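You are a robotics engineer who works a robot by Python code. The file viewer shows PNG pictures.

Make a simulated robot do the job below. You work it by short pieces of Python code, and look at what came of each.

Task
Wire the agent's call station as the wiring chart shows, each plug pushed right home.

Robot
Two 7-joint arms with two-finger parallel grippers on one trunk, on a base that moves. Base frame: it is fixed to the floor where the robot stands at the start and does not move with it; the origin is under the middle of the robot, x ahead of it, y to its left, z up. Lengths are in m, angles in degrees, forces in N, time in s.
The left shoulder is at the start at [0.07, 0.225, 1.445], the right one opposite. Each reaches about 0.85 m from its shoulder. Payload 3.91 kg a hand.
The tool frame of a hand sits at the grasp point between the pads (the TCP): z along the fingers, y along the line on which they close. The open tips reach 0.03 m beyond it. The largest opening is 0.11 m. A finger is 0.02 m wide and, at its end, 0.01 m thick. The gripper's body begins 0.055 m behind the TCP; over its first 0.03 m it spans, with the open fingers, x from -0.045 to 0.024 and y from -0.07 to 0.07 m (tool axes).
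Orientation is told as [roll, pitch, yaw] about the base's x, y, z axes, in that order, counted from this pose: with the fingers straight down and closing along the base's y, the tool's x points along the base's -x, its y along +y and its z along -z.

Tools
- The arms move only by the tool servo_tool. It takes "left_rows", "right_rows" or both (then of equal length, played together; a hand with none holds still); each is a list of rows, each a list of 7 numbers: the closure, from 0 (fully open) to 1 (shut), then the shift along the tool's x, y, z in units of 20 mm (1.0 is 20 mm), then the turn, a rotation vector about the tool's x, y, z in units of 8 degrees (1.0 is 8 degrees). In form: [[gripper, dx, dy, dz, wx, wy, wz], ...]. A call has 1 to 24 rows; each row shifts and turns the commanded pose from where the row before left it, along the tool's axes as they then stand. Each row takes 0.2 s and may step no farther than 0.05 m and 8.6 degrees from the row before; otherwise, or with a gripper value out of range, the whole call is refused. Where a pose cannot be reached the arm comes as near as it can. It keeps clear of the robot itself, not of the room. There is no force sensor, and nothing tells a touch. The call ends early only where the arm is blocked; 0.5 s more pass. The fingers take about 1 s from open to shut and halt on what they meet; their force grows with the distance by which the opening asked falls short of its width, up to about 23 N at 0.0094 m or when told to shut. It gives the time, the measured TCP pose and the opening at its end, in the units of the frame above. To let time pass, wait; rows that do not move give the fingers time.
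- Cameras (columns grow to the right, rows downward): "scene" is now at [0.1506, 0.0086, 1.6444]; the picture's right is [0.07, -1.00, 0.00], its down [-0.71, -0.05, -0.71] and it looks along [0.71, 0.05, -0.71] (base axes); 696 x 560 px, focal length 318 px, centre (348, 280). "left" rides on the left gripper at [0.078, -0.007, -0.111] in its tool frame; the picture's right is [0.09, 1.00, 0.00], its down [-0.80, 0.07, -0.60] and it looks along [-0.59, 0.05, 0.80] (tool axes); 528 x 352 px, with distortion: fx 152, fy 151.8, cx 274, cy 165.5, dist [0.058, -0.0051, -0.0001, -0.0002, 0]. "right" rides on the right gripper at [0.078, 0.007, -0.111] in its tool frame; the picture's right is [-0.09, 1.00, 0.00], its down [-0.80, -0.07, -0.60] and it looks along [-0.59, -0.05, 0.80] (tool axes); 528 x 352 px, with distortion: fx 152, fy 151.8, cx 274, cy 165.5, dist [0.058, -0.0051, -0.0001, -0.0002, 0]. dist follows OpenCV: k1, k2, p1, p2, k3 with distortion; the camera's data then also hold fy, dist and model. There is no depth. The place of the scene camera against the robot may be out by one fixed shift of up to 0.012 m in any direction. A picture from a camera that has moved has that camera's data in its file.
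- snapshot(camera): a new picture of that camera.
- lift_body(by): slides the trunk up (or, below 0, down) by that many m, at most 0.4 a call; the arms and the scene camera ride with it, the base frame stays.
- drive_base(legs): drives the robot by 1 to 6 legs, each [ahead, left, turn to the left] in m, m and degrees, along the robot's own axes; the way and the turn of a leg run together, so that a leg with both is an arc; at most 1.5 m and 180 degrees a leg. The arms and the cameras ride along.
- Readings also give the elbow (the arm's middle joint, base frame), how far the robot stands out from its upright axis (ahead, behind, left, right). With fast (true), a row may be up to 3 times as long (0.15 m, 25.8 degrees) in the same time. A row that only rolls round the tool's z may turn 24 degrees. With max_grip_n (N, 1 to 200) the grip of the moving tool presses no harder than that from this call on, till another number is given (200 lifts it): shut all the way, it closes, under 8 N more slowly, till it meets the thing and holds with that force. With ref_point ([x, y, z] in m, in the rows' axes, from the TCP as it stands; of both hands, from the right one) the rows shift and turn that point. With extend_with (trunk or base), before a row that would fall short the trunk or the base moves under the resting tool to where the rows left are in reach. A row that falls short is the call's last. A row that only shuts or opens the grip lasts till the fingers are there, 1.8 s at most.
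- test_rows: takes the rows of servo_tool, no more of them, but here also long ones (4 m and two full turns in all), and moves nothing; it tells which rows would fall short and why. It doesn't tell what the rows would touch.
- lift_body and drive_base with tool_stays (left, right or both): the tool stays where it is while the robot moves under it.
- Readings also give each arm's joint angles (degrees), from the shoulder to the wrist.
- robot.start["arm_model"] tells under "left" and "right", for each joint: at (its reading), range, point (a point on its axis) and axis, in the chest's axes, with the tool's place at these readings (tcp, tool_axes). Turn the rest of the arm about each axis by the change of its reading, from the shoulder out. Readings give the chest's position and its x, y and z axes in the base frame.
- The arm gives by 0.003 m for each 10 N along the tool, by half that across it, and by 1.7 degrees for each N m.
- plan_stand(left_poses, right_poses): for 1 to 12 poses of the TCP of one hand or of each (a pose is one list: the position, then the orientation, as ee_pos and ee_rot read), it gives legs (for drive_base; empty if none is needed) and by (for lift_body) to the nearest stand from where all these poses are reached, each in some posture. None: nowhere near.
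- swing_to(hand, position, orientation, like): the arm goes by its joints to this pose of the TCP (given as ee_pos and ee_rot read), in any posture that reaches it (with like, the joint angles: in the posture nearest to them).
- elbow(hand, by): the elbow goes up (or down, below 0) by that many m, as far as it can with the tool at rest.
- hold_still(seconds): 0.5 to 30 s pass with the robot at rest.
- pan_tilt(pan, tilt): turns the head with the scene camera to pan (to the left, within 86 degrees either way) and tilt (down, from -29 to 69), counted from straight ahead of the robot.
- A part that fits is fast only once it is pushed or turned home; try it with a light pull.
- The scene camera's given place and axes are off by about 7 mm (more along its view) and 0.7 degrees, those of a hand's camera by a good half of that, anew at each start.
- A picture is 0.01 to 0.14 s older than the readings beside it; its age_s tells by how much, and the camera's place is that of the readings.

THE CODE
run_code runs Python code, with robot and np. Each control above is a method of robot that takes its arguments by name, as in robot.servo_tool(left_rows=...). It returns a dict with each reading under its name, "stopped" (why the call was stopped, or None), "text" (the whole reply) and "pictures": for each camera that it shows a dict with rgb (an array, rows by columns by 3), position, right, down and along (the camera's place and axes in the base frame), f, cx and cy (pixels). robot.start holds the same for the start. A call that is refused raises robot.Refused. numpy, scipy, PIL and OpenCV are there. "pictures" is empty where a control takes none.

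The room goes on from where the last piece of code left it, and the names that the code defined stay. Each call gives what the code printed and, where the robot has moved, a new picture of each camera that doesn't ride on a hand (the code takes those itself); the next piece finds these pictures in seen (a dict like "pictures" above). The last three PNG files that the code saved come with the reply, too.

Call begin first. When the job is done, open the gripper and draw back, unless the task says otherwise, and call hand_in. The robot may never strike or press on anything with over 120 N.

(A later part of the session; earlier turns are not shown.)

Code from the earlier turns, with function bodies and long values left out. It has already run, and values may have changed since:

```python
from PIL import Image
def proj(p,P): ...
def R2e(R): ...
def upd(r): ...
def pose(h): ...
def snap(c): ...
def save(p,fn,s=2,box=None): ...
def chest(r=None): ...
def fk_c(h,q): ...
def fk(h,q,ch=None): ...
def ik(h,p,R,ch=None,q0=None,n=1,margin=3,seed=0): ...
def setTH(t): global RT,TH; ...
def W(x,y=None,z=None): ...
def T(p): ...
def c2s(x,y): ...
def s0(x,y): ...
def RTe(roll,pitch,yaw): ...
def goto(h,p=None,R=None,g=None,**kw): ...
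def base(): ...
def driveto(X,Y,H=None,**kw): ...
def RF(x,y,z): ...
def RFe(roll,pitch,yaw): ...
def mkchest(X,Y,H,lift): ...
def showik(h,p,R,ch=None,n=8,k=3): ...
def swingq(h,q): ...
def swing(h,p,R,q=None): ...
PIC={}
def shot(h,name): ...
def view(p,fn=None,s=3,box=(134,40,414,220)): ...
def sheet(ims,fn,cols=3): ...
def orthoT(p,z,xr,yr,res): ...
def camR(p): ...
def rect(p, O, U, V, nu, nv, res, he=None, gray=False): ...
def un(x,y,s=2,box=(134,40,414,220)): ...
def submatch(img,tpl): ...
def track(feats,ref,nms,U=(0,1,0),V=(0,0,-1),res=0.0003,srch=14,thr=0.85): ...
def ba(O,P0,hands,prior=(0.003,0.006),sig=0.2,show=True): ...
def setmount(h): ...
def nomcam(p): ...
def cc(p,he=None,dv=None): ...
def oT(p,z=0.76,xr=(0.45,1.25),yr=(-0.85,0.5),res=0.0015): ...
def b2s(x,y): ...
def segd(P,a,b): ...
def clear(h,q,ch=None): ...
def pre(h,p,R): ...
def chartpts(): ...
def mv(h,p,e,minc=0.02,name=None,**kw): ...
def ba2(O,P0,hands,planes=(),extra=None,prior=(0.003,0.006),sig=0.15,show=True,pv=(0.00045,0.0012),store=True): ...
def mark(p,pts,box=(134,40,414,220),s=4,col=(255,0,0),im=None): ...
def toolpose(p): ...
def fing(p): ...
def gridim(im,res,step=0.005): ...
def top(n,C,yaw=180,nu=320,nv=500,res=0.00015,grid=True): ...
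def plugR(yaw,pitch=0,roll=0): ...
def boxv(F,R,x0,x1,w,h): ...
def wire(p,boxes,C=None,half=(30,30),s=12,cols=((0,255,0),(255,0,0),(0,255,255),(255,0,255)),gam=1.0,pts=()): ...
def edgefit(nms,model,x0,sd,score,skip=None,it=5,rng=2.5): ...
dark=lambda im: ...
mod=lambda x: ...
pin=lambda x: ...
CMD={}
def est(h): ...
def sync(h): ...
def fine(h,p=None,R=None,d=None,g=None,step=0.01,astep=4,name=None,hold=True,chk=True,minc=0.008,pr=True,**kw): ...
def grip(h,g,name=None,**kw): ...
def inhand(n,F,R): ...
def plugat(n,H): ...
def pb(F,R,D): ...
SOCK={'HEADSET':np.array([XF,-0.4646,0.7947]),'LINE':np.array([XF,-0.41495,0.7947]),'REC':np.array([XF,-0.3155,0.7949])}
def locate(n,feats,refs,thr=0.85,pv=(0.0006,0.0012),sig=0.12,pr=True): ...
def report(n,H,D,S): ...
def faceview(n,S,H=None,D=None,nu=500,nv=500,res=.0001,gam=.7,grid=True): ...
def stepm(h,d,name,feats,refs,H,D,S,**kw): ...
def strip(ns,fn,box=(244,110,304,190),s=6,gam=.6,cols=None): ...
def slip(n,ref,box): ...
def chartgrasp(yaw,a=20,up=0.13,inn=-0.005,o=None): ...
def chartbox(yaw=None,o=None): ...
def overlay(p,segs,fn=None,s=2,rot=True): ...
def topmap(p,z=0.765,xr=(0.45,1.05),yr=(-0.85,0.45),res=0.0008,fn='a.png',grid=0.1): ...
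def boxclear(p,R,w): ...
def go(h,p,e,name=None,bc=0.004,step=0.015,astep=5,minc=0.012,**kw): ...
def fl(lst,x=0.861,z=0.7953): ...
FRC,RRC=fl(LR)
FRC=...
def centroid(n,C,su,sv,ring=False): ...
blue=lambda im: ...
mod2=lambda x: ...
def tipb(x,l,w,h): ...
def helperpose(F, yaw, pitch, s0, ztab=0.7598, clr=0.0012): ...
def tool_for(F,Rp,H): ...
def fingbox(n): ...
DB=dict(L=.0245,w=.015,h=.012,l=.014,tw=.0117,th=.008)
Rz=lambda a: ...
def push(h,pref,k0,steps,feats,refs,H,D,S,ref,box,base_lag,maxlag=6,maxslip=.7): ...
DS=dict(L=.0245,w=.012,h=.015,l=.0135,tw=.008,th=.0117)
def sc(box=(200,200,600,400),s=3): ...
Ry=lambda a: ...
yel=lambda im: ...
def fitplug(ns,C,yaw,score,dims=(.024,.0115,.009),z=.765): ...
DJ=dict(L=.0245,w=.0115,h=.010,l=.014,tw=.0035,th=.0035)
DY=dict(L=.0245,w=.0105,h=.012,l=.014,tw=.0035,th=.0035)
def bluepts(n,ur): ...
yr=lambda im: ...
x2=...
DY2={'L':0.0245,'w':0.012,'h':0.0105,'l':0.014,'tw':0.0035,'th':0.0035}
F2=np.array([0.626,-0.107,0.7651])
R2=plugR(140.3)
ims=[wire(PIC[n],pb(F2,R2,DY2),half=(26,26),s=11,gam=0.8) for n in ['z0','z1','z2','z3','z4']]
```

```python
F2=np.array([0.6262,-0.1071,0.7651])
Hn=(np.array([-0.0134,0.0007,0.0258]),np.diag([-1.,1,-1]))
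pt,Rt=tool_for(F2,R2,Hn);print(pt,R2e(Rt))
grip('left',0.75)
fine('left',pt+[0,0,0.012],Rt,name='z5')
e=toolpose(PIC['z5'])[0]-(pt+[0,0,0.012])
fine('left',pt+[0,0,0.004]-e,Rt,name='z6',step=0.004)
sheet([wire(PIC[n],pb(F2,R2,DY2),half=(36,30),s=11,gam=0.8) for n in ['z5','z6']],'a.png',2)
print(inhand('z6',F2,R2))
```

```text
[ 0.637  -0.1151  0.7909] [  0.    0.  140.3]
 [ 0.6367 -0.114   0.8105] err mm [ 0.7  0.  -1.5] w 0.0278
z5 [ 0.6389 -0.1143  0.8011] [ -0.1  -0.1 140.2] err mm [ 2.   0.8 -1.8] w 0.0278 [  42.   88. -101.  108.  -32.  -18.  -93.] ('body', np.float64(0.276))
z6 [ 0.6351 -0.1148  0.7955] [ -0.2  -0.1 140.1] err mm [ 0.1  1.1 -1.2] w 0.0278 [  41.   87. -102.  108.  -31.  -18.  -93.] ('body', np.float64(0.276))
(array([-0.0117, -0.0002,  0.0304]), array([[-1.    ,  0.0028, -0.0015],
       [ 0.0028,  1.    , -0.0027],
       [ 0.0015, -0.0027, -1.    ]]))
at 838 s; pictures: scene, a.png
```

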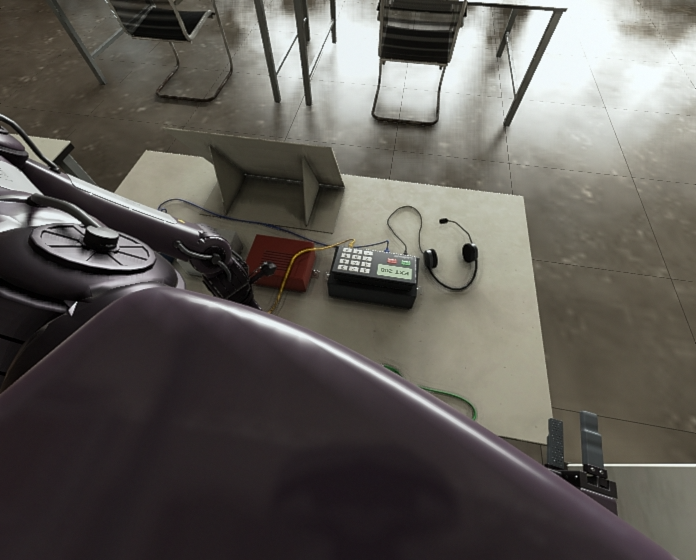

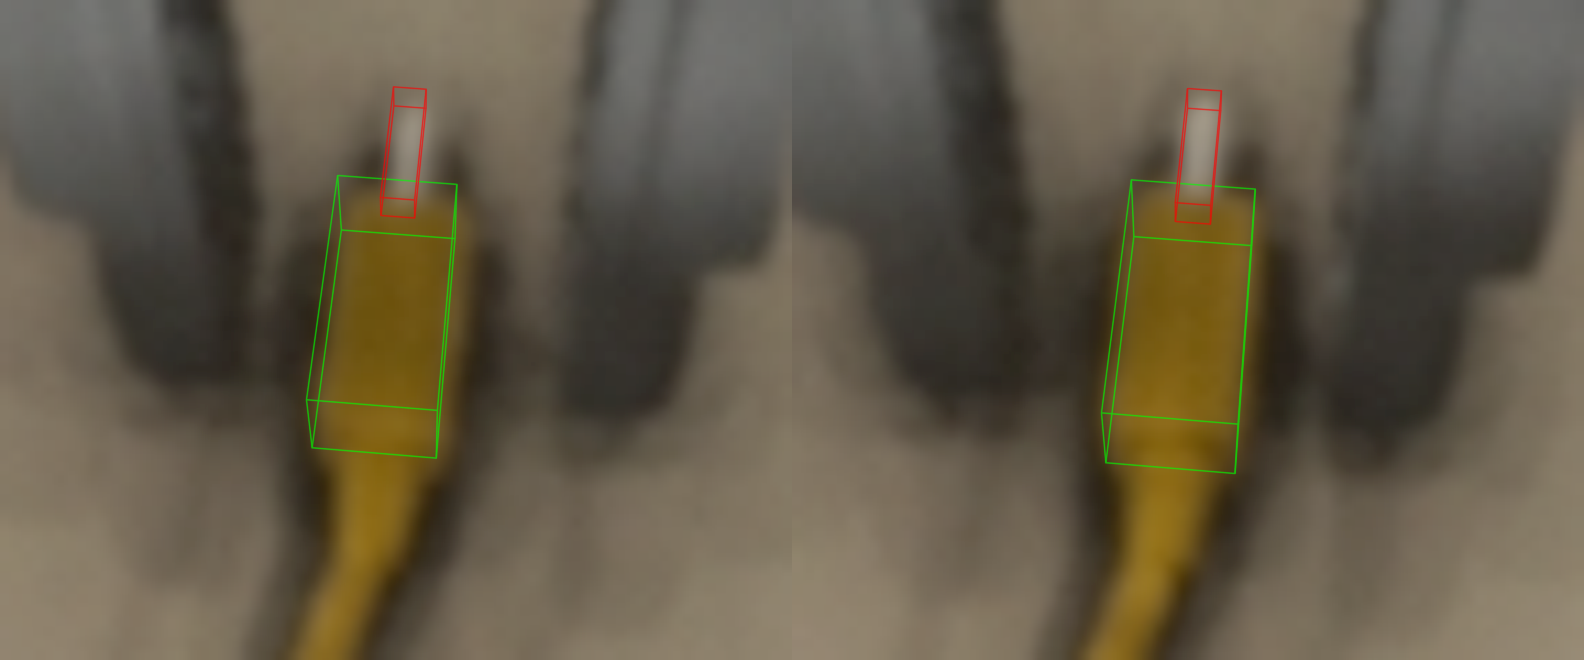

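```python
fine('left',d=[0.0010,-0.0007,-0.0042],name='z7',step=0.003)
print(inhand('z7',F2,R2))
grip('left',0.86,'z8');grip('left',1.0,'z9')
print(inhand('z9',F2,R2))
sheet([wire(PIC[n],pb(F2,R2,DY2),half=(28,28),s=11,gam=0.7) for n in ['z7','z8','z9']],'a.png',3)
```

```text
z7 [ 0.637  -0.1155  0.791 ] [ -0.1  -0.1 140.2] err mm [ 1.   1.1 -1.4] w 0.0278 [  41.   86. -102.  107.  -31.  -18.  -93.] ('body', np.float64(0.273))
(array([-0.0136,  0.0005,  0.026 ]), array([[-1.    ,  0.0016, -0.002 ],
       [ 0.0016,  1.    , -0.0024],
       [ 0.002 , -0.0024, -1.    ]]))
z8 [ 0.6369 -0.1157  0.7907] err mm [ 0.9  0.9 -1.8] w 0.015
z9 [ 0.6369 -0.1158  0.7911] err mm [ 0.9  0.8 -1.4] w 0.011
(array([-0.0137,  0.0002,  0.026 ]), array([[-1.    ,  0.0015, -0.0037],
       [ 0.0016,  1.    , -0.0007],
       [ 0.0037, -0.0007, -1.    ]]))
at 843 s; pictures: scene, a.png
```

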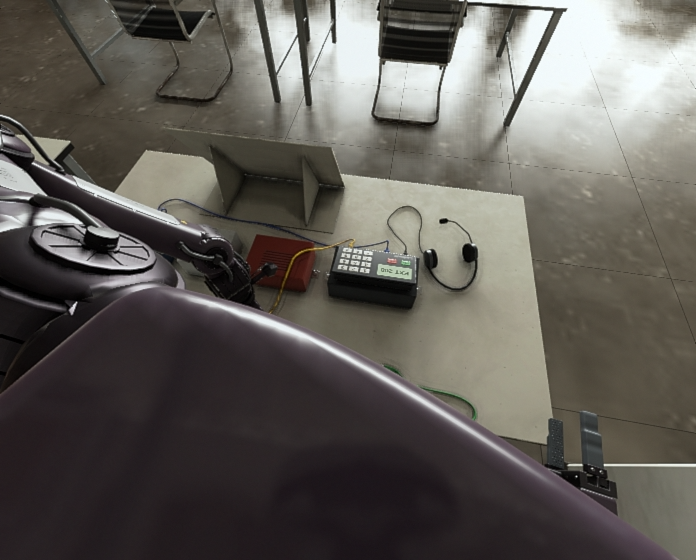

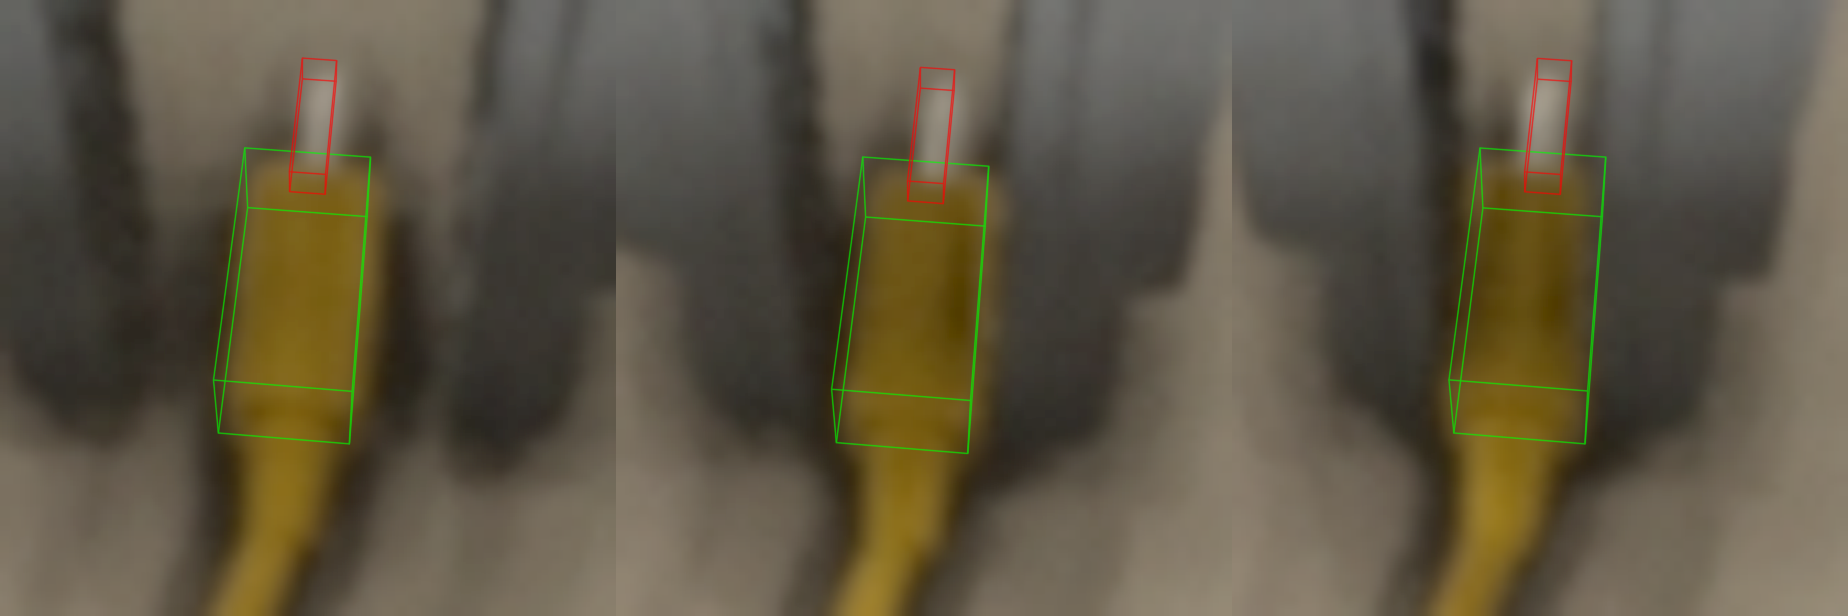

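```python
HY2=(np.array([-0.0132,0.0007,0.026]),np.diag([-1.,1,-1]))
fine('left',d=[0,0,0.03],name='z10',step=0.01)
go('left',(0.66,-0.13,0.90),(0,5,155),name='z11',step=0.015)
go('left',(0.76,-0.17,0.93),(0,12,180),name='z12',step=0.015)
ims=[wire(PIC[n],pb(*plugat(n,HY2),DY2),half=(28,28),s=11,gam=0.7) for n in ['z9','z10','z12']]
sheet(ims,'a.png',3)
view(PIC['z12'],'b.png',s=2.5,box=(0,0,528,352))
```

```text
z10 [ 0.6358 -0.1167  0.8209] [  0.   -0.2 140.2] err mm [-0.2 -0.1 -1.5] w 0.011 [  43.   91. -100.  112.  -35.  -18.  -93.] ('cam', np.float64(0.283))
z11 [ 0.6593 -0.1287  0.8986] [ -0.1   5.  154.8] err mm [-0.7  1.3 -1.4] w 0.011 [ 51. 102. -96. 123. -43. -17. -76.] ('cam', np.float64(0.247))
z12 [ 0.7601 -0.1692  0.9276] [ -0.3  11.8 179.6] err mm [ 0.1  0.8 -2.4] w 0.011 [ 57.  91. -86. 116. -55. -21. -45.] ('cam', np.float64(0.159))
at 849 s; pictures: scene, a.png, b.png
```

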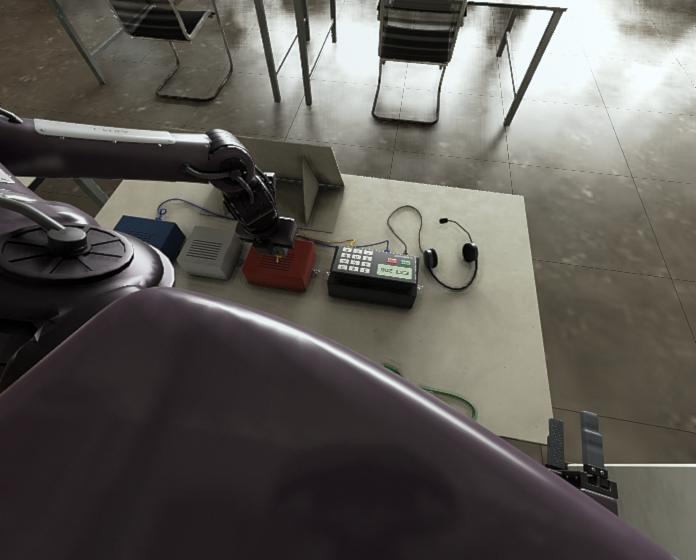

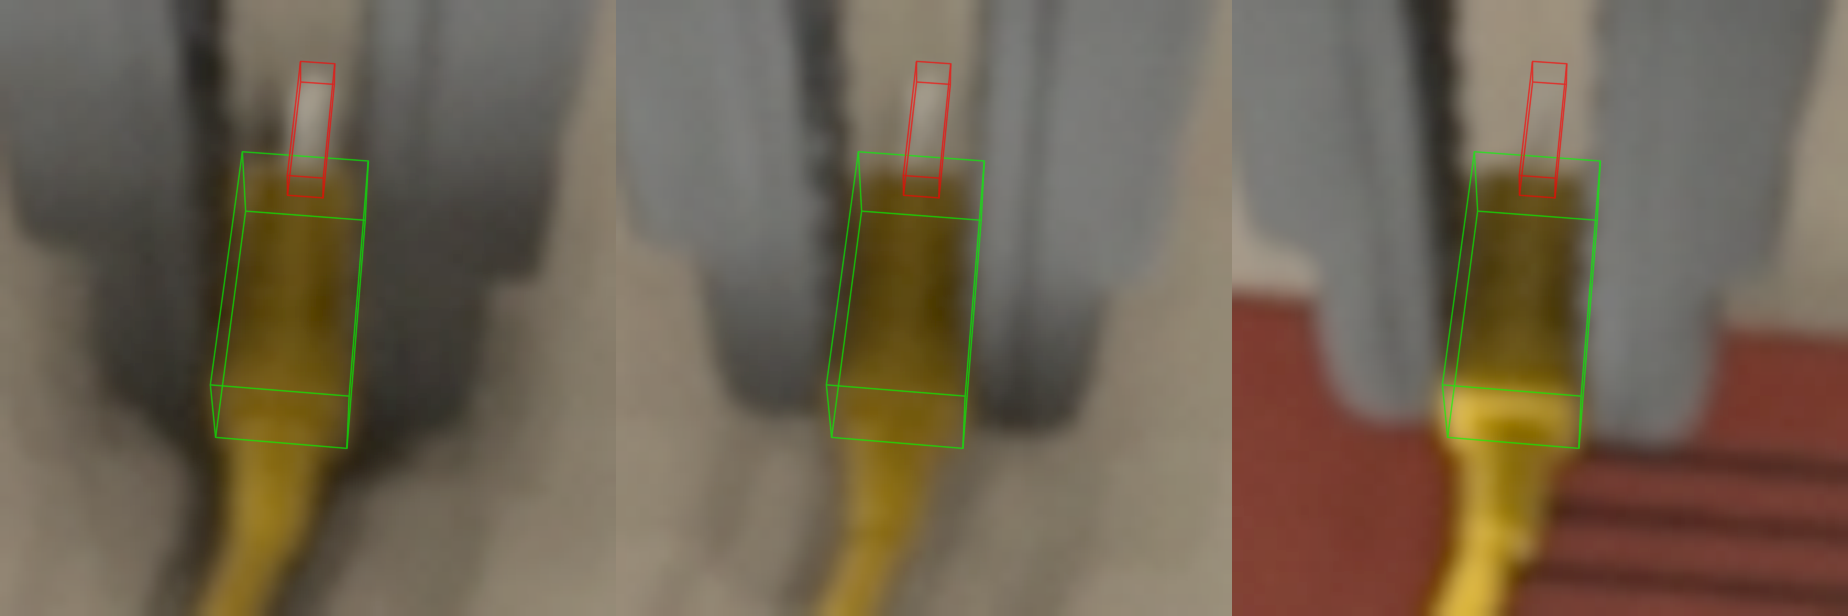

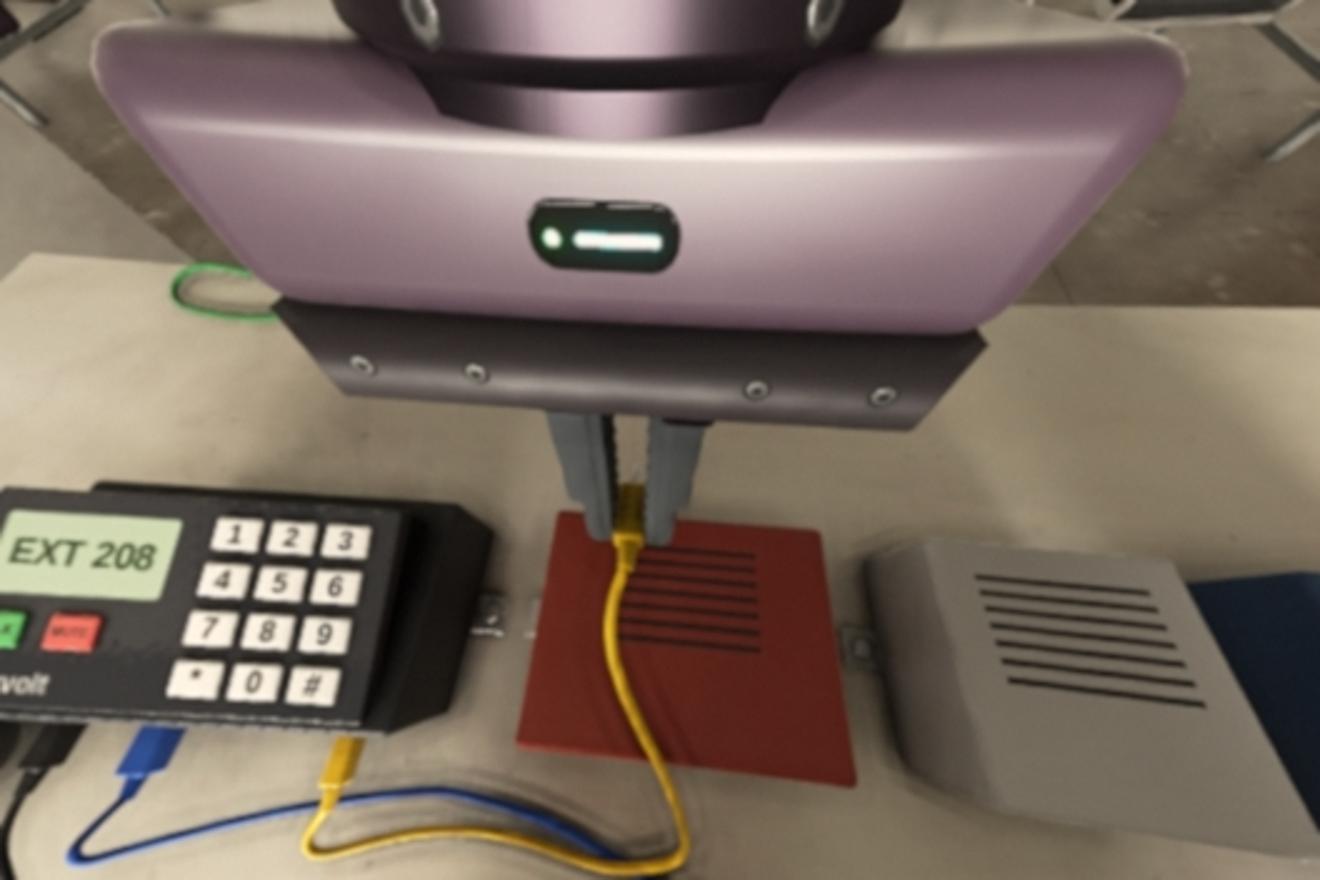

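```python
S=np.array(SOCK['IN']);print(S)
go('left',(0.85,-0.19,0.885),(0,15,180),name='z13',step=0.015)
go('left',(0.886,-0.191,0.865),(0,12,180),name='z14',step=0.01)
sheet([view(PIC[n],s=1.8,box=(0,0,528,352)) for n in ['z13','z14']],'b.png',2)
```

```text
[ 0.8609 -0.1914  0.7951]
z13 [ 0.8502 -0.1916  0.8828] [ -0.1  14.8 179.7] err mm [ 0.2 -1.6 -2.2] w 0.011 [ 56.  75. -86.  94. -50. -20. -52.] ('cam', np.float64(0.072))
z14 [ 0.8871 -0.1918  0.8636] [  -0.1   12.1 -179.8] err mm [ 1.1 -0.8 -1.4] w 0.011 [ 61.  68. -90.  81. -52. -14. -55.] ('cam', np.float64(0.034))
at 853 s; pictures: scene, b.png
```

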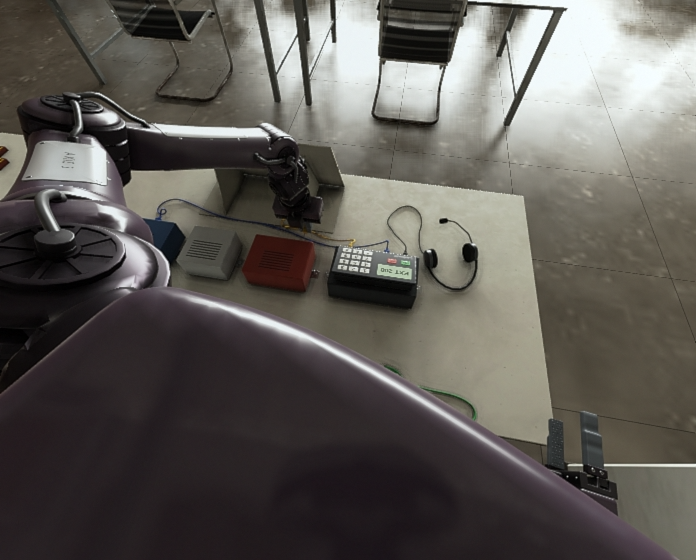

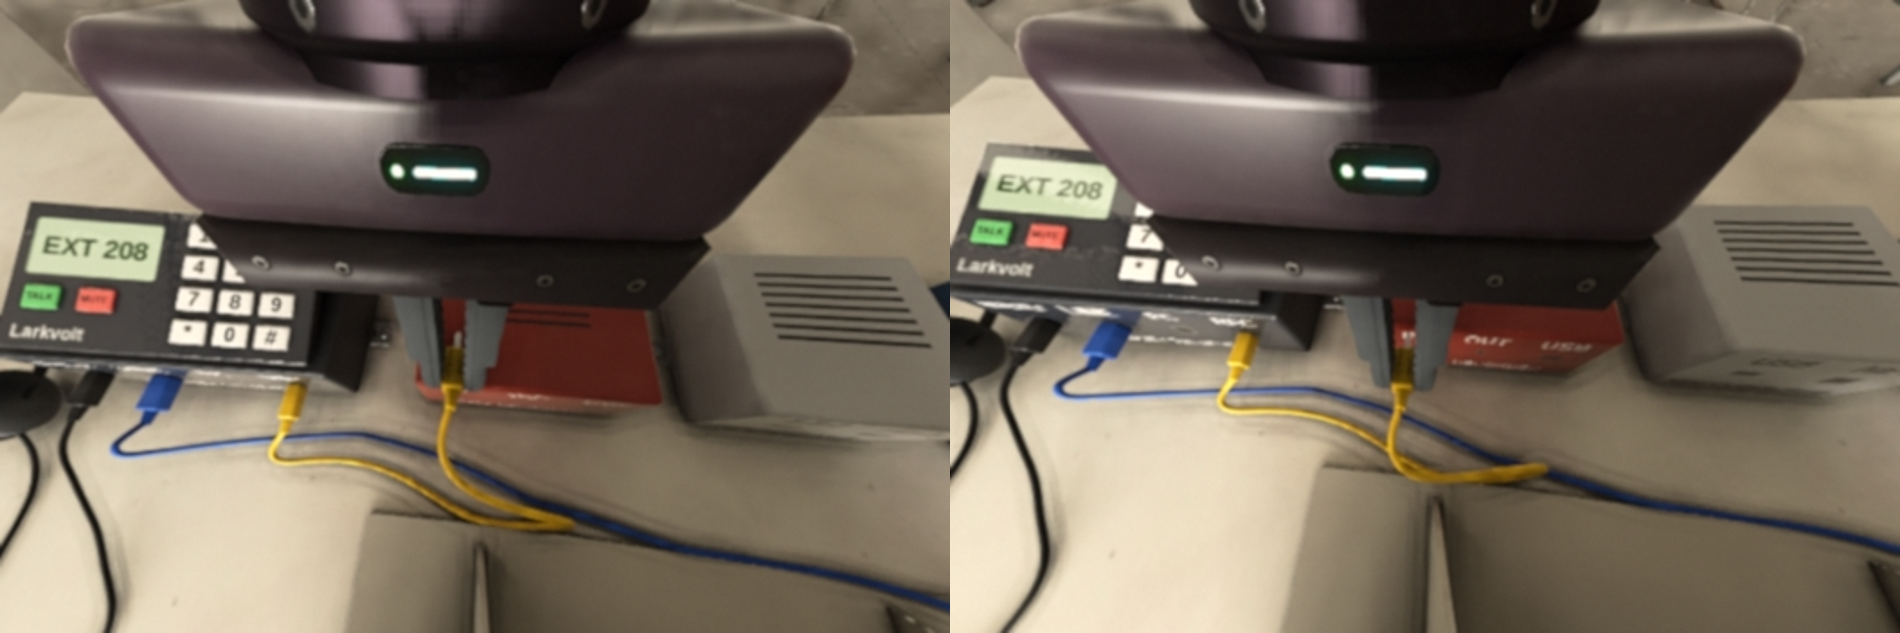

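```python
fine('left',(0.892,-0.1914,0.838),(0,7,180),name='z15',step=0.008)
fine('left',(0.895,-0.1914,0.8225),(0,0,180),name='z16',step=0.006)
O=locate('z16',FRC,RRC);report('z16',HY2,DY2,S)
sheet([wire(PIC['z16'],pb(*plugat('z16',HY2),DY2),half=(90,45),s=9,gam=0.7,pts=[S]+[f[0] for f in FRC])],'a.png',1)
```

```text
z15 [ 0.8922 -0.1913  0.8365] [ -0.3   7.  179.7] err mm [ 0.2  0.1 -1.5] w 0.011 [ 61.  61. -91.  70. -54.  -8. -58.] ('cam', np.float64(0.036))
z16 [ 0.8946 -0.1916  0.8202] [ -0.2  -0.2 179.8] err mm [-0.4 -0.2 -2.3] w 0.011 [ 62.  53. -92.  56. -60.  -0. -62.] ('cam', np.float64(0.022))
z16 feats [2, 3, 12, 13, 14] rms 0.14 dv [ 0.9 -0.8 -0.6  0.1 -1.2  0.7]
z16 tip-sock mm [ 7.42 -1.35 -0.76] front-sock [21.42 -1.41 -0.82] axis [-1.     0.004  0.004]
at 856 s; pictures: scene, a.png
```

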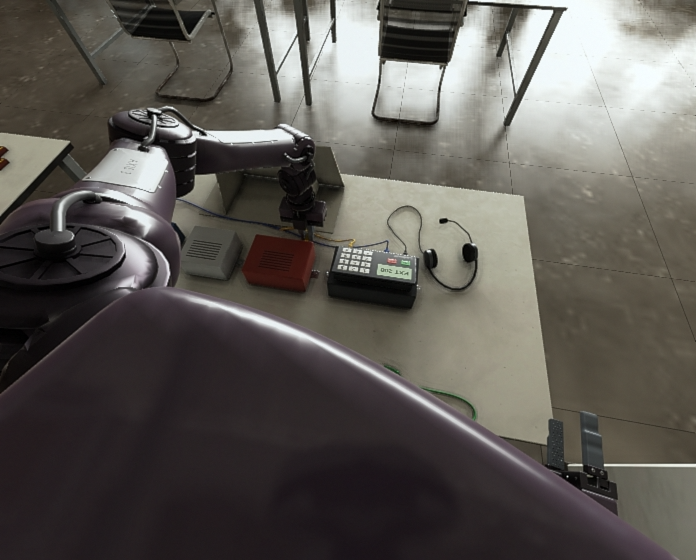

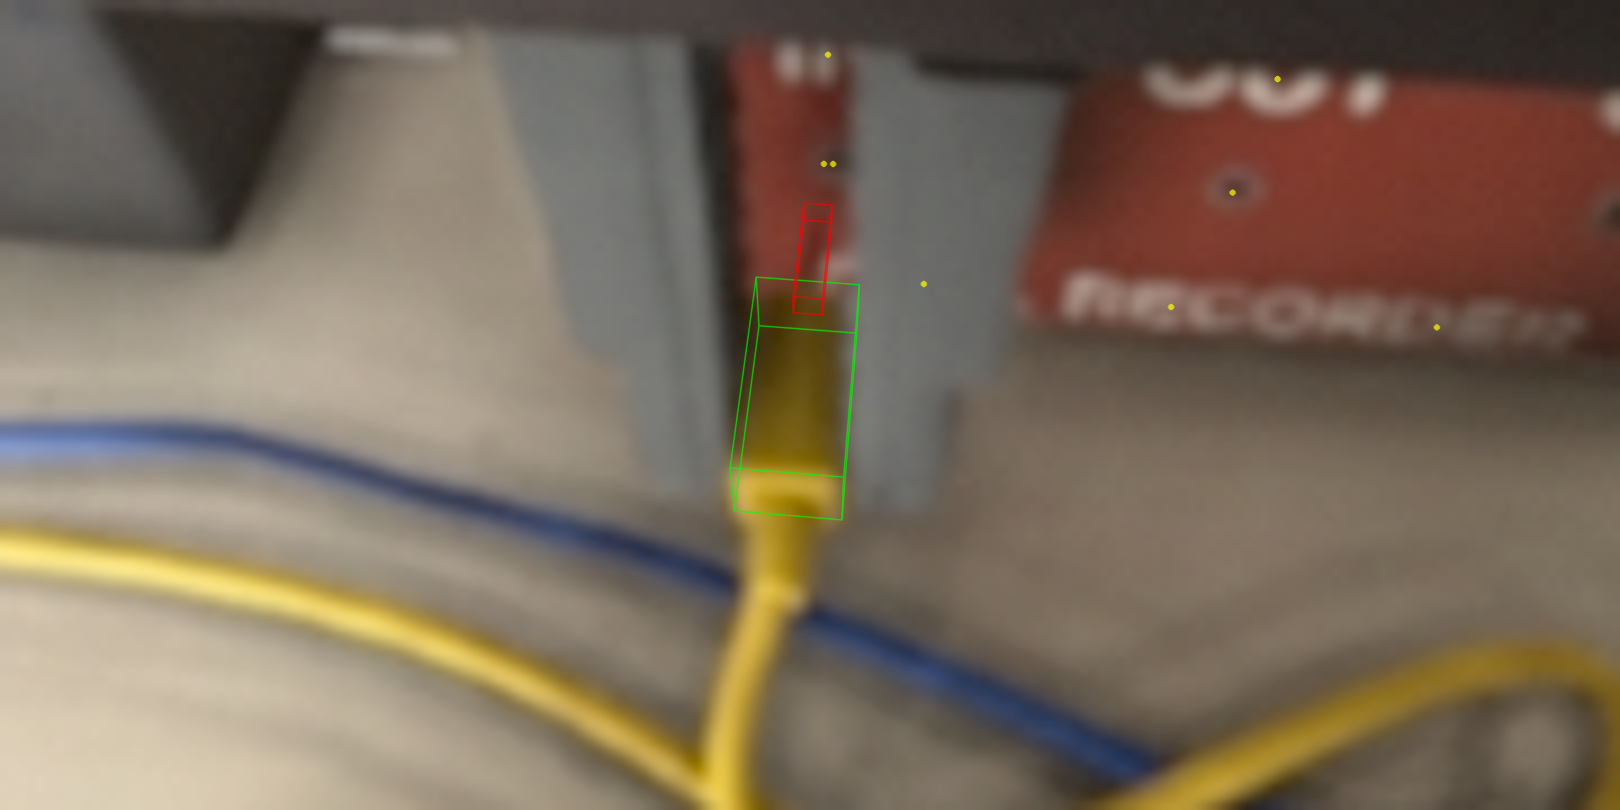

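```python
FI,RI=fl([(-0.1411,-0.0005,0.011,0.011,'g4'),(-0.1431,-0.0269,0.030,0.012,'g2'),(-0.1431,-0.0269,0.030,0.012,'g4'),(-0.1431,-0.0269,0.030,0.012,'g6'),(-0.1069,-0.027,0.04,0.013,'g4'),(-0.0912,0,0.022,0.013,'g4'),(0.029,0.0004,0.022,0.013,'g7'),(0.0182,-0.0255,0.03,0.012,'g7'),(-0.1926,-0.0004,0.006,0.010,'g6')])
for o in track(FI,RI,['z16'],thr=0.3,srch=12): print(o[0],o[2]-proj(cc(PIC['z16']),W(FI[o[0]][0])),round(o[3],2))
ims=[]
for n in ['g2','g4','g6','z16']:
    im=rect(PIC[n],np.array([0.861,-0.15,0.793]),(0,1,0),(0,0,-1),500,230,0.0003)
    im=Image.fromarray(np.clip(im,0,255).astype(np.uint8)).resize((900,414),Image.BICUBIC);ims.append(im)
sheet(ims,'a.png',2)
```

```text
0 [-0.2523  0.0186] 0.84
1 [-0.008   0.0051] 0.85
2 [ 0.0449 -0.0516] 0.8
3 [-0.098   0.0481] 0.86
4 [ 0.035 -0.174] 0.94
5 [-0.0994  0.1012] 0.91
6 [0.1325 0.149 ] 0.97
7 [0.1805 0.0844] 0.95
8 [0.3195 0.2356] 0.59
at 856 s; pictures: a.png
```

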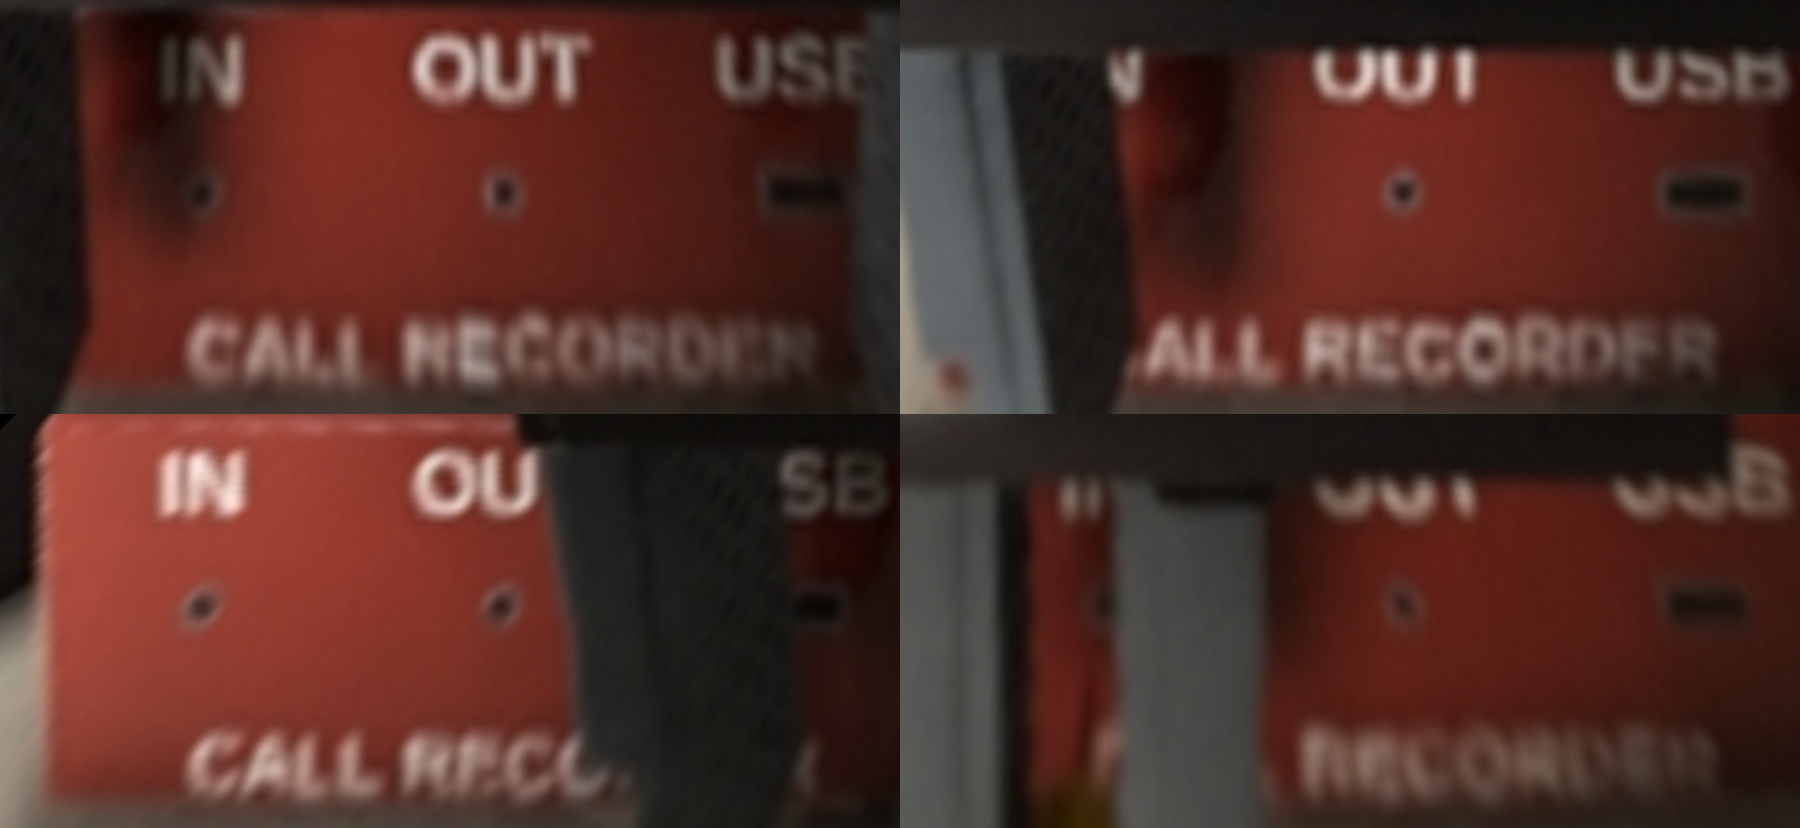

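```python
locate('z16',FI[:8],RI[:8],thr=0.75);e=report('z16',HY2,DY2,S)*1000
FI2,RI2=fl([(-0.1411,-0.0005,0.012,0.012,'z16'),(-0.135,-0.0269,0.030,0.012,'z16'),(-0.1069,-0.027,0.04,0.013,'z16'),(-0.0912,0,0.022,0.013,'z16'),(0.029,0.0004,0.022,0.013,'z16'),(0.0182,-0.0255,0.03,0.012,'z16')])
e=stepm('left',[3.5-e[0],-e[1],-0.3-e[2]],'z17',FI2,RI2,HY2,DY2,S)
e=stepm('left',[1.5-e[0],-e[1]*.8,(-0.3-e[2])*.8],'z18',FI2,RI2,HY2,DY2,S)
sheet([wire(PIC[n],pb(*plugat(n,HY2),DY2),C=S+[0.012,0,0],half=(30,32),s=14,gam=0.6,pts=[S]) for n in ['z17','z18']],'a.png',2)
```

```text
z16 feats [0, 1, 2, 3, 4, 5, 6, 7] rms 0.09 dv [ 1.  -0.7 -0.8  0.4 -1.4  1.1]
z16 tip-sock mm [ 7.49 -1.43 -0.64] front-sock [21.49 -1.5  -0.7 ] axis [-1.     0.005  0.004]
z17 [ 0.8927 -0.1898  0.8201] [ -0.2  -0.2 179.8] err mm [ 1.6  0.2 -2.7] w 0.011 [ 61.  54. -92.  57. -60.  -1. -62.] ('cam', np.float64(0.025))
z17 feats [0, 2, 3, 4, 5] rms 0.1 dv [ 1.4  0.8 -0.3 -0.6 -0.1  0.6]
z17 tip-sock mm [ 4.08 -0.37 -0.06] front-sock [18.08 -0.42 -0.13] axis [-1.     0.004  0.005]
    cmd-actual mm [-1.3  1.3  1.9]
z18 [ 0.8883 -0.1893  0.8204] [ -0.2  -0.3 179.8] err mm [-0.2  0.3 -2.3] w 0.011 [ 61.  54. -92.  58. -60.  -1. -61.] ('cam', np.float64(0.028))
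z18 feats [0, 2, 3, 4, 5] rms 0.07 dv [ 1.5 -0.5 -0.3  0.1  0.5  0.2]
z18 tip-sock mm [ 0.81  0.02 -0.69] front-sock [14.81 -0.03 -0.74] axis [-1.     0.003  0.004]
    cmd-actual mm [-0.6  1.2  2.4]
at 859 s; pictures: scene, a.png
```

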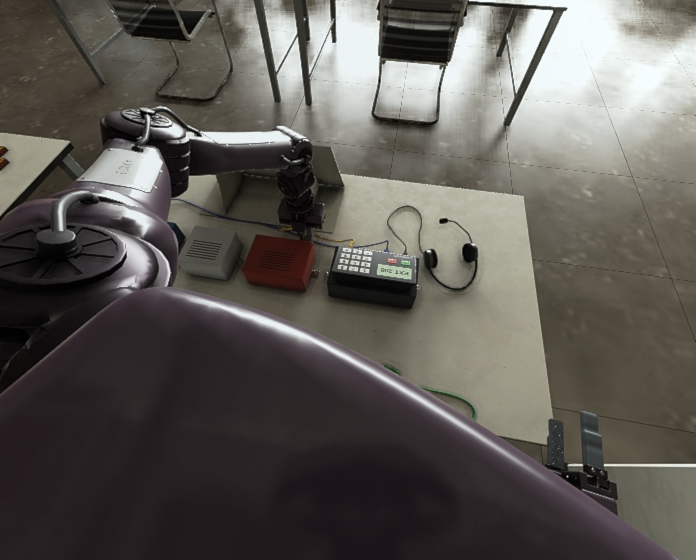

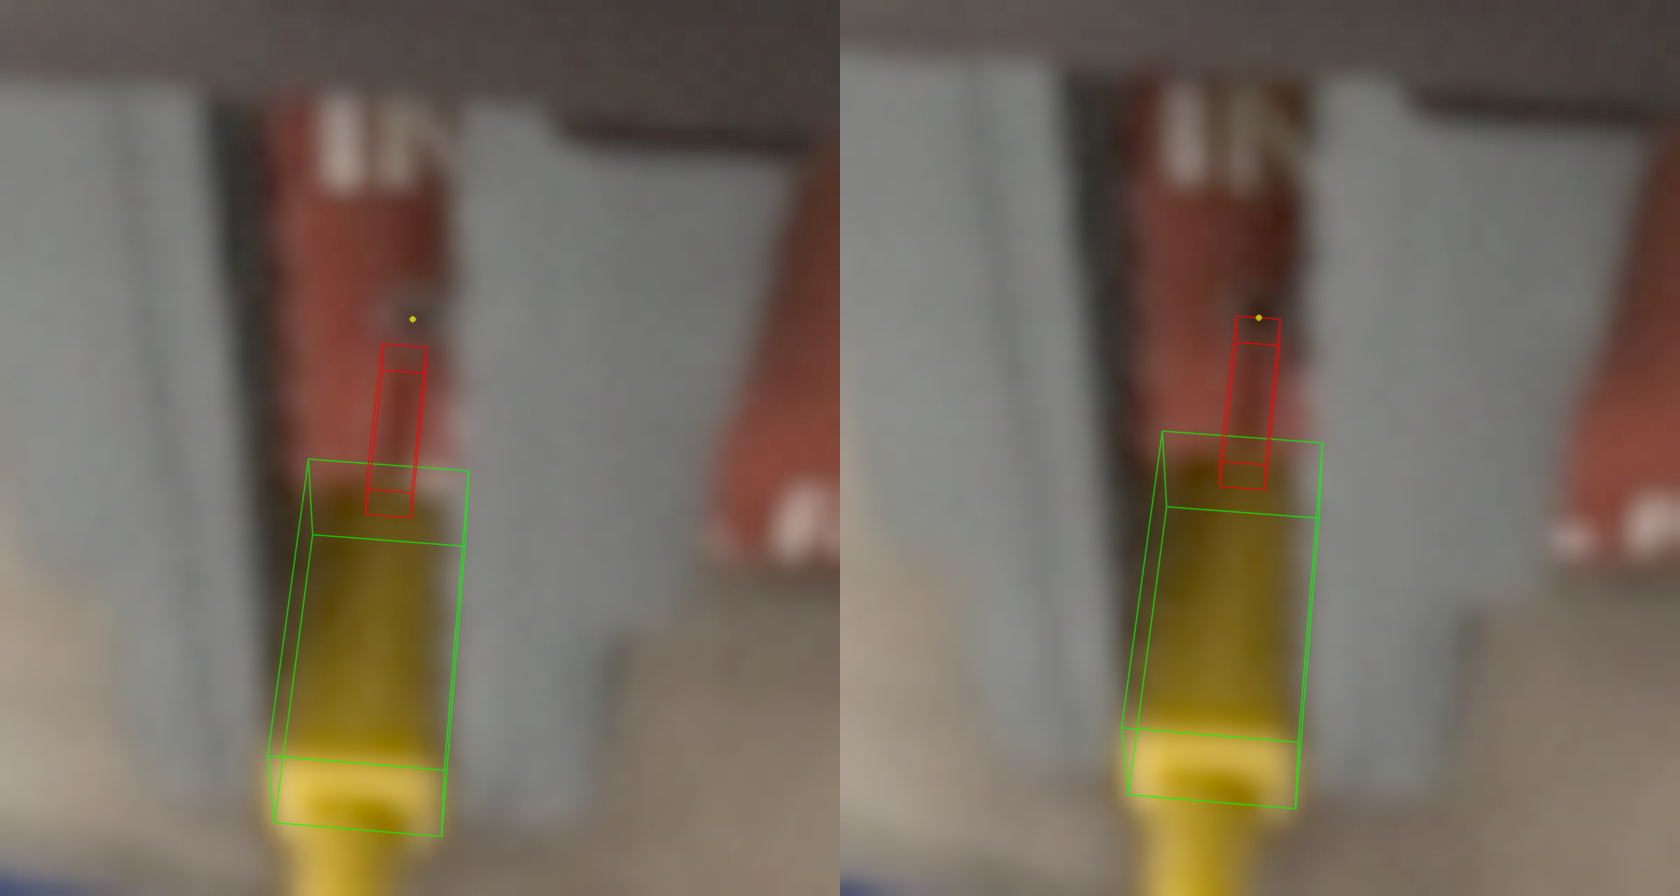

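```python
BOXL=(272,133,282,145)
ns=push('left','z',19,[[-2,0,0.2],[-2,0,0],[-2,0,0],[-2,0,0]],FI2,RI2,HY2,DY2,S,'z18',BOXL,-0.9,maxlag=3.5)
sheet([wire(PIC[n],pb(*plugat(n,HY2),DY2),C=S+[0.012,0,0],half=(22,32),s=10,gam=0.6,pts=[S]) for n in ns],'a.png',4)
```

```text
z19 nf 5 front-sock [12.73  0.09  0.13] axis [0.004 0.003] lag -0.4 slip [-0.1899999976158142, 0.019999999552965164, 1.0] w 0.011
z20 nf 5 front-sock [12.2  -0.02 -0.13] axis [0.003 0.001] lag 1.0 slip [-0.1599999964237213, -0.009999999776482582, 1.0] w 0.011
z21 nf 4 front-sock [10.02  0.    0.87] axis [0.003 0.002] lag 0.8 slip [-0.1599999964237213, -0.009999999776482582, 1.0] w 0.011
z22 nf 5 front-sock [ 9.36 -0.14  0.9 ] axis [0.002 0.   ] lag 2.1 slip [-0.17000000178813934, 0.0, 1.0] w 0.011
at 863 s; pictures: scene, a.png
```

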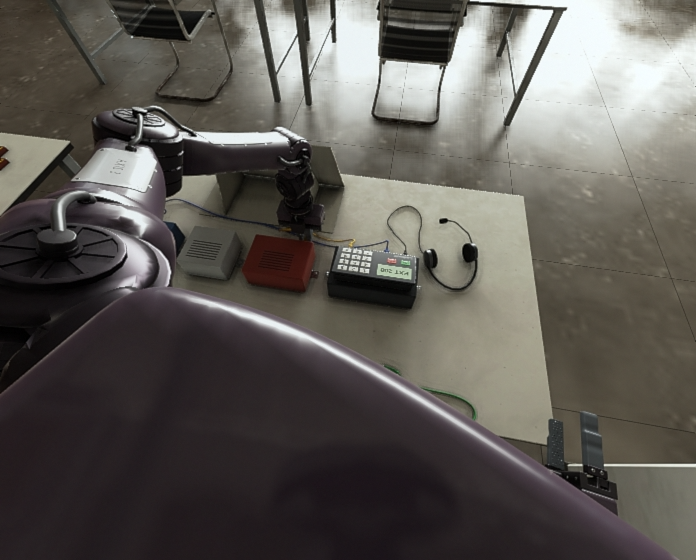

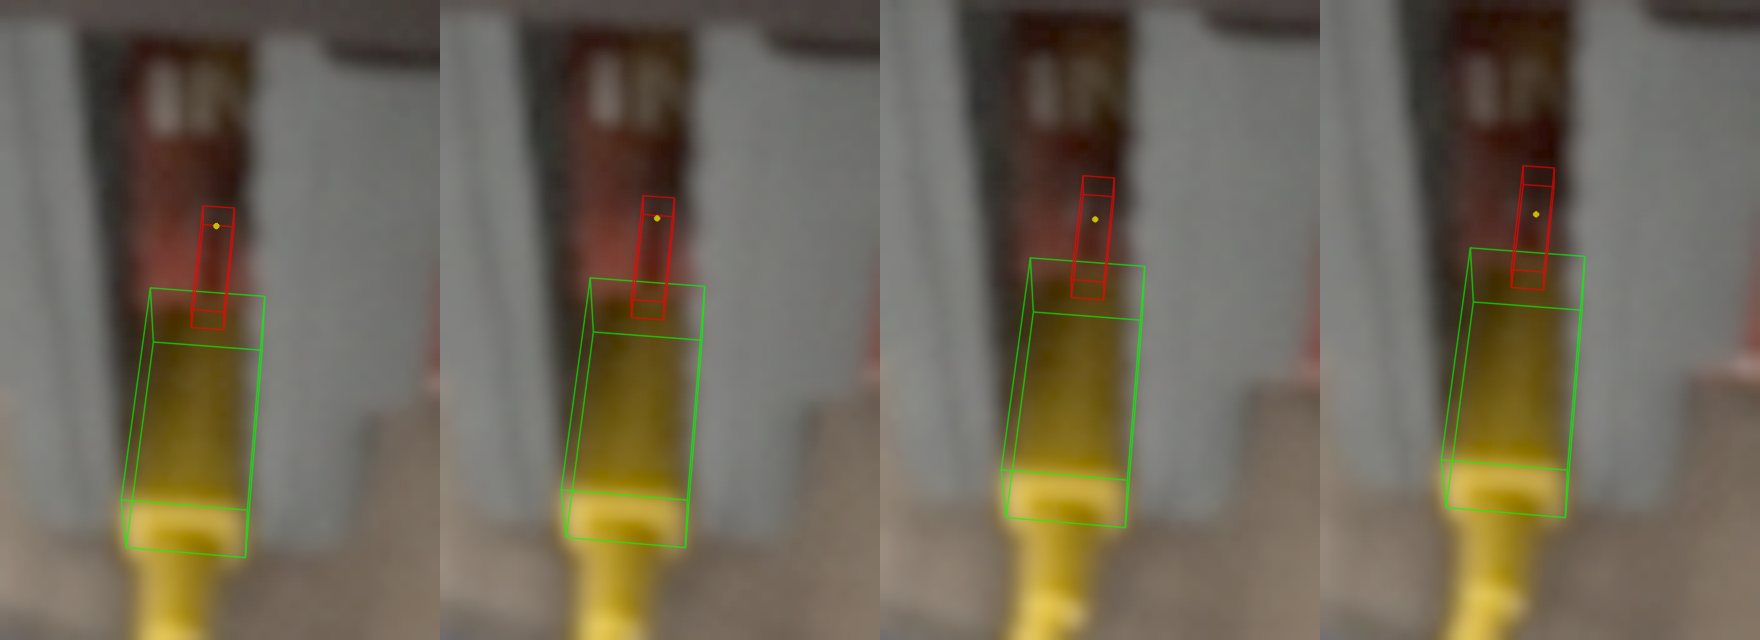

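```python
ns=push('left','z',23,[[-2,0,0],[-2,0,0],[-2,0,0],[-2,0,0],[-2,0,0]],FI2,RI2,HY2,DY2,S,'z18',BOXL,-0.9,maxlag=6.5)
sheet([wire(PIC[n],pb(*plugat(n,HY2),DY2),C=S+[0.012,0,0],half=(19,32),s=10,gam=0.6,pts=[S]) for n in ns],'a.png',5)
```

```text
z23 nf 4 front-sock [6.9  0.1  0.92] axis [0.001 0.001] lag 1.7 slip [-0.17000000178813934, -0.009999999776482582, 1.0] w 0.011
z24 nf 5 front-sock [5.5  0.27 0.66] axis [ 0.004 -0.002] lag 2.2 slip [-0.15000000596046448, 0.0, 1.0] w 0.011
z25 nf 4 front-sock [5.16 0.1  1.06] axis [ 0.003 -0.004] lag 3.8 slip [-0.10999999940395355, 0.029999999329447746, 1.0] w 0.011
z26 nf 5 front-sock [4.72 0.03 1.11] axis [ 0.001 -0.008] lag 5.3 slip [-0.15000000596046448, -0.009999999776482582, 1.0] w 0.011
z27 nf 4 front-sock [ 4.18 -0.14  1.19] axis [ 0.001 -0.012] lag 6.6 slip [-0.20000000298023224, 0.05000000074505806, 0.99] w 0.011
at 868 s; pictures: scene, a.png
```

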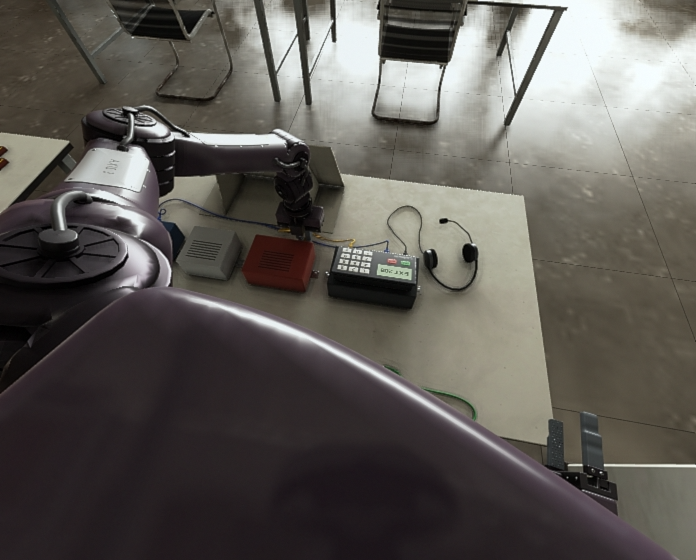

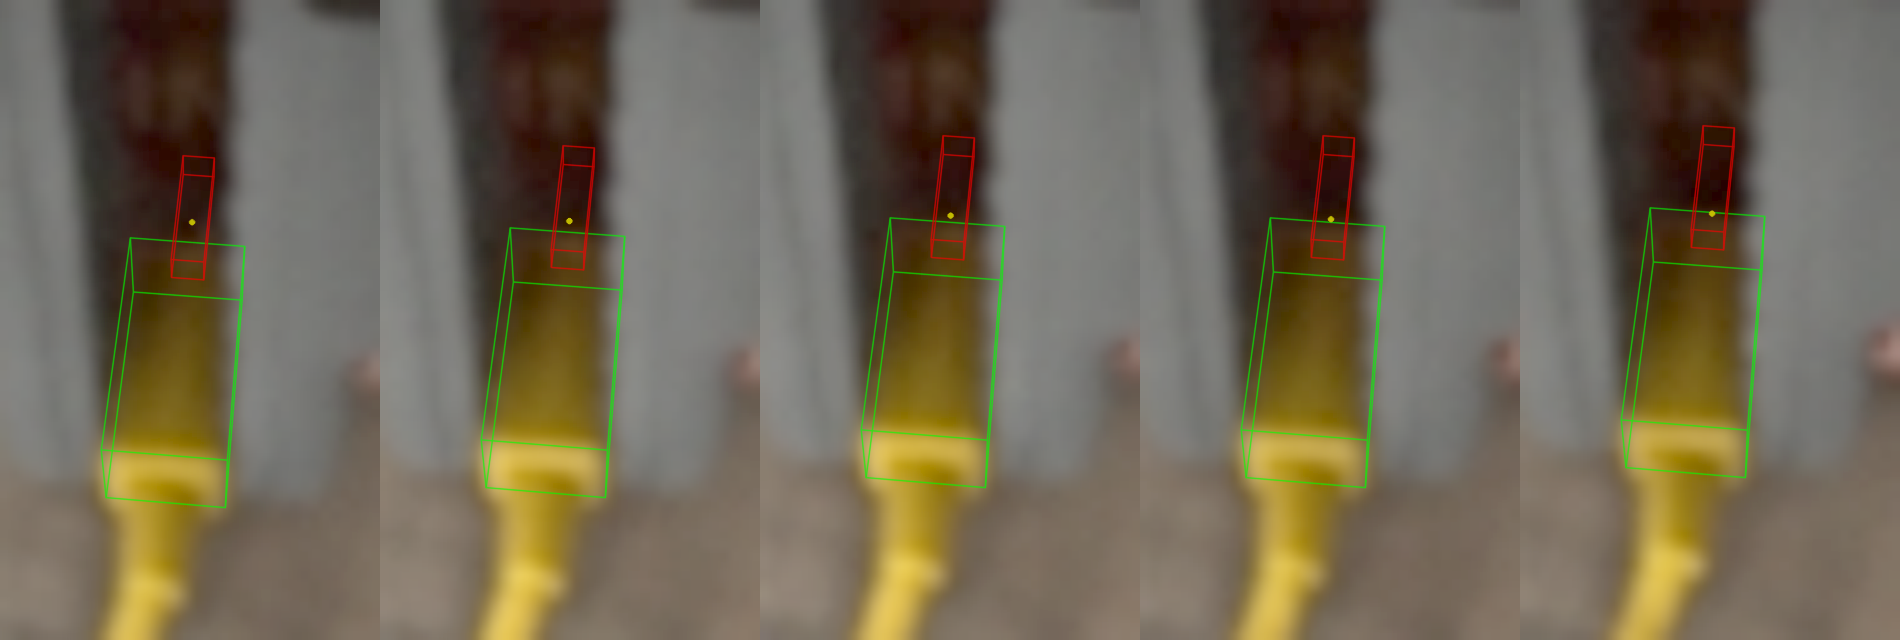

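```python
ns=push('left','z',28,[[-2,0,-0.5],[-2,0,0],[-2,0,0]],FI2,RI2,HY2,DY2,S,'z18',BOXL,-0.9,maxlag=8.0)
sheet([wire(PIC[n],pb(*plugat(n,HY2),DY2),C=S+[0.012,0,0],half=(25,32),s=10,gam=0.6,pts=[S]) for n in ns],'a.png',3)
```

```text
z28 nf 3 front-sock [ 1.04 -0.14  1.17] axis [-0.    -0.008] lag 5.6 slip [-0.11999999731779099, -0.029999999329447746, 1.0] w 0.011
z29 nf 4 front-sock [-0.11  0.09  1.27] axis [ 0.001 -0.013] lag 6.3 slip [-0.10999999940395355, 0.009999999776482582, 1.0] w 0.011
z30 nf 3 front-sock [-0.07 -0.02  1.01] axis [-0.    -0.018] lag 8.2 slip [-0.09000000357627869, 0.0, 1.0] w 0.011
at 871 s; pictures: scene, a.png
```

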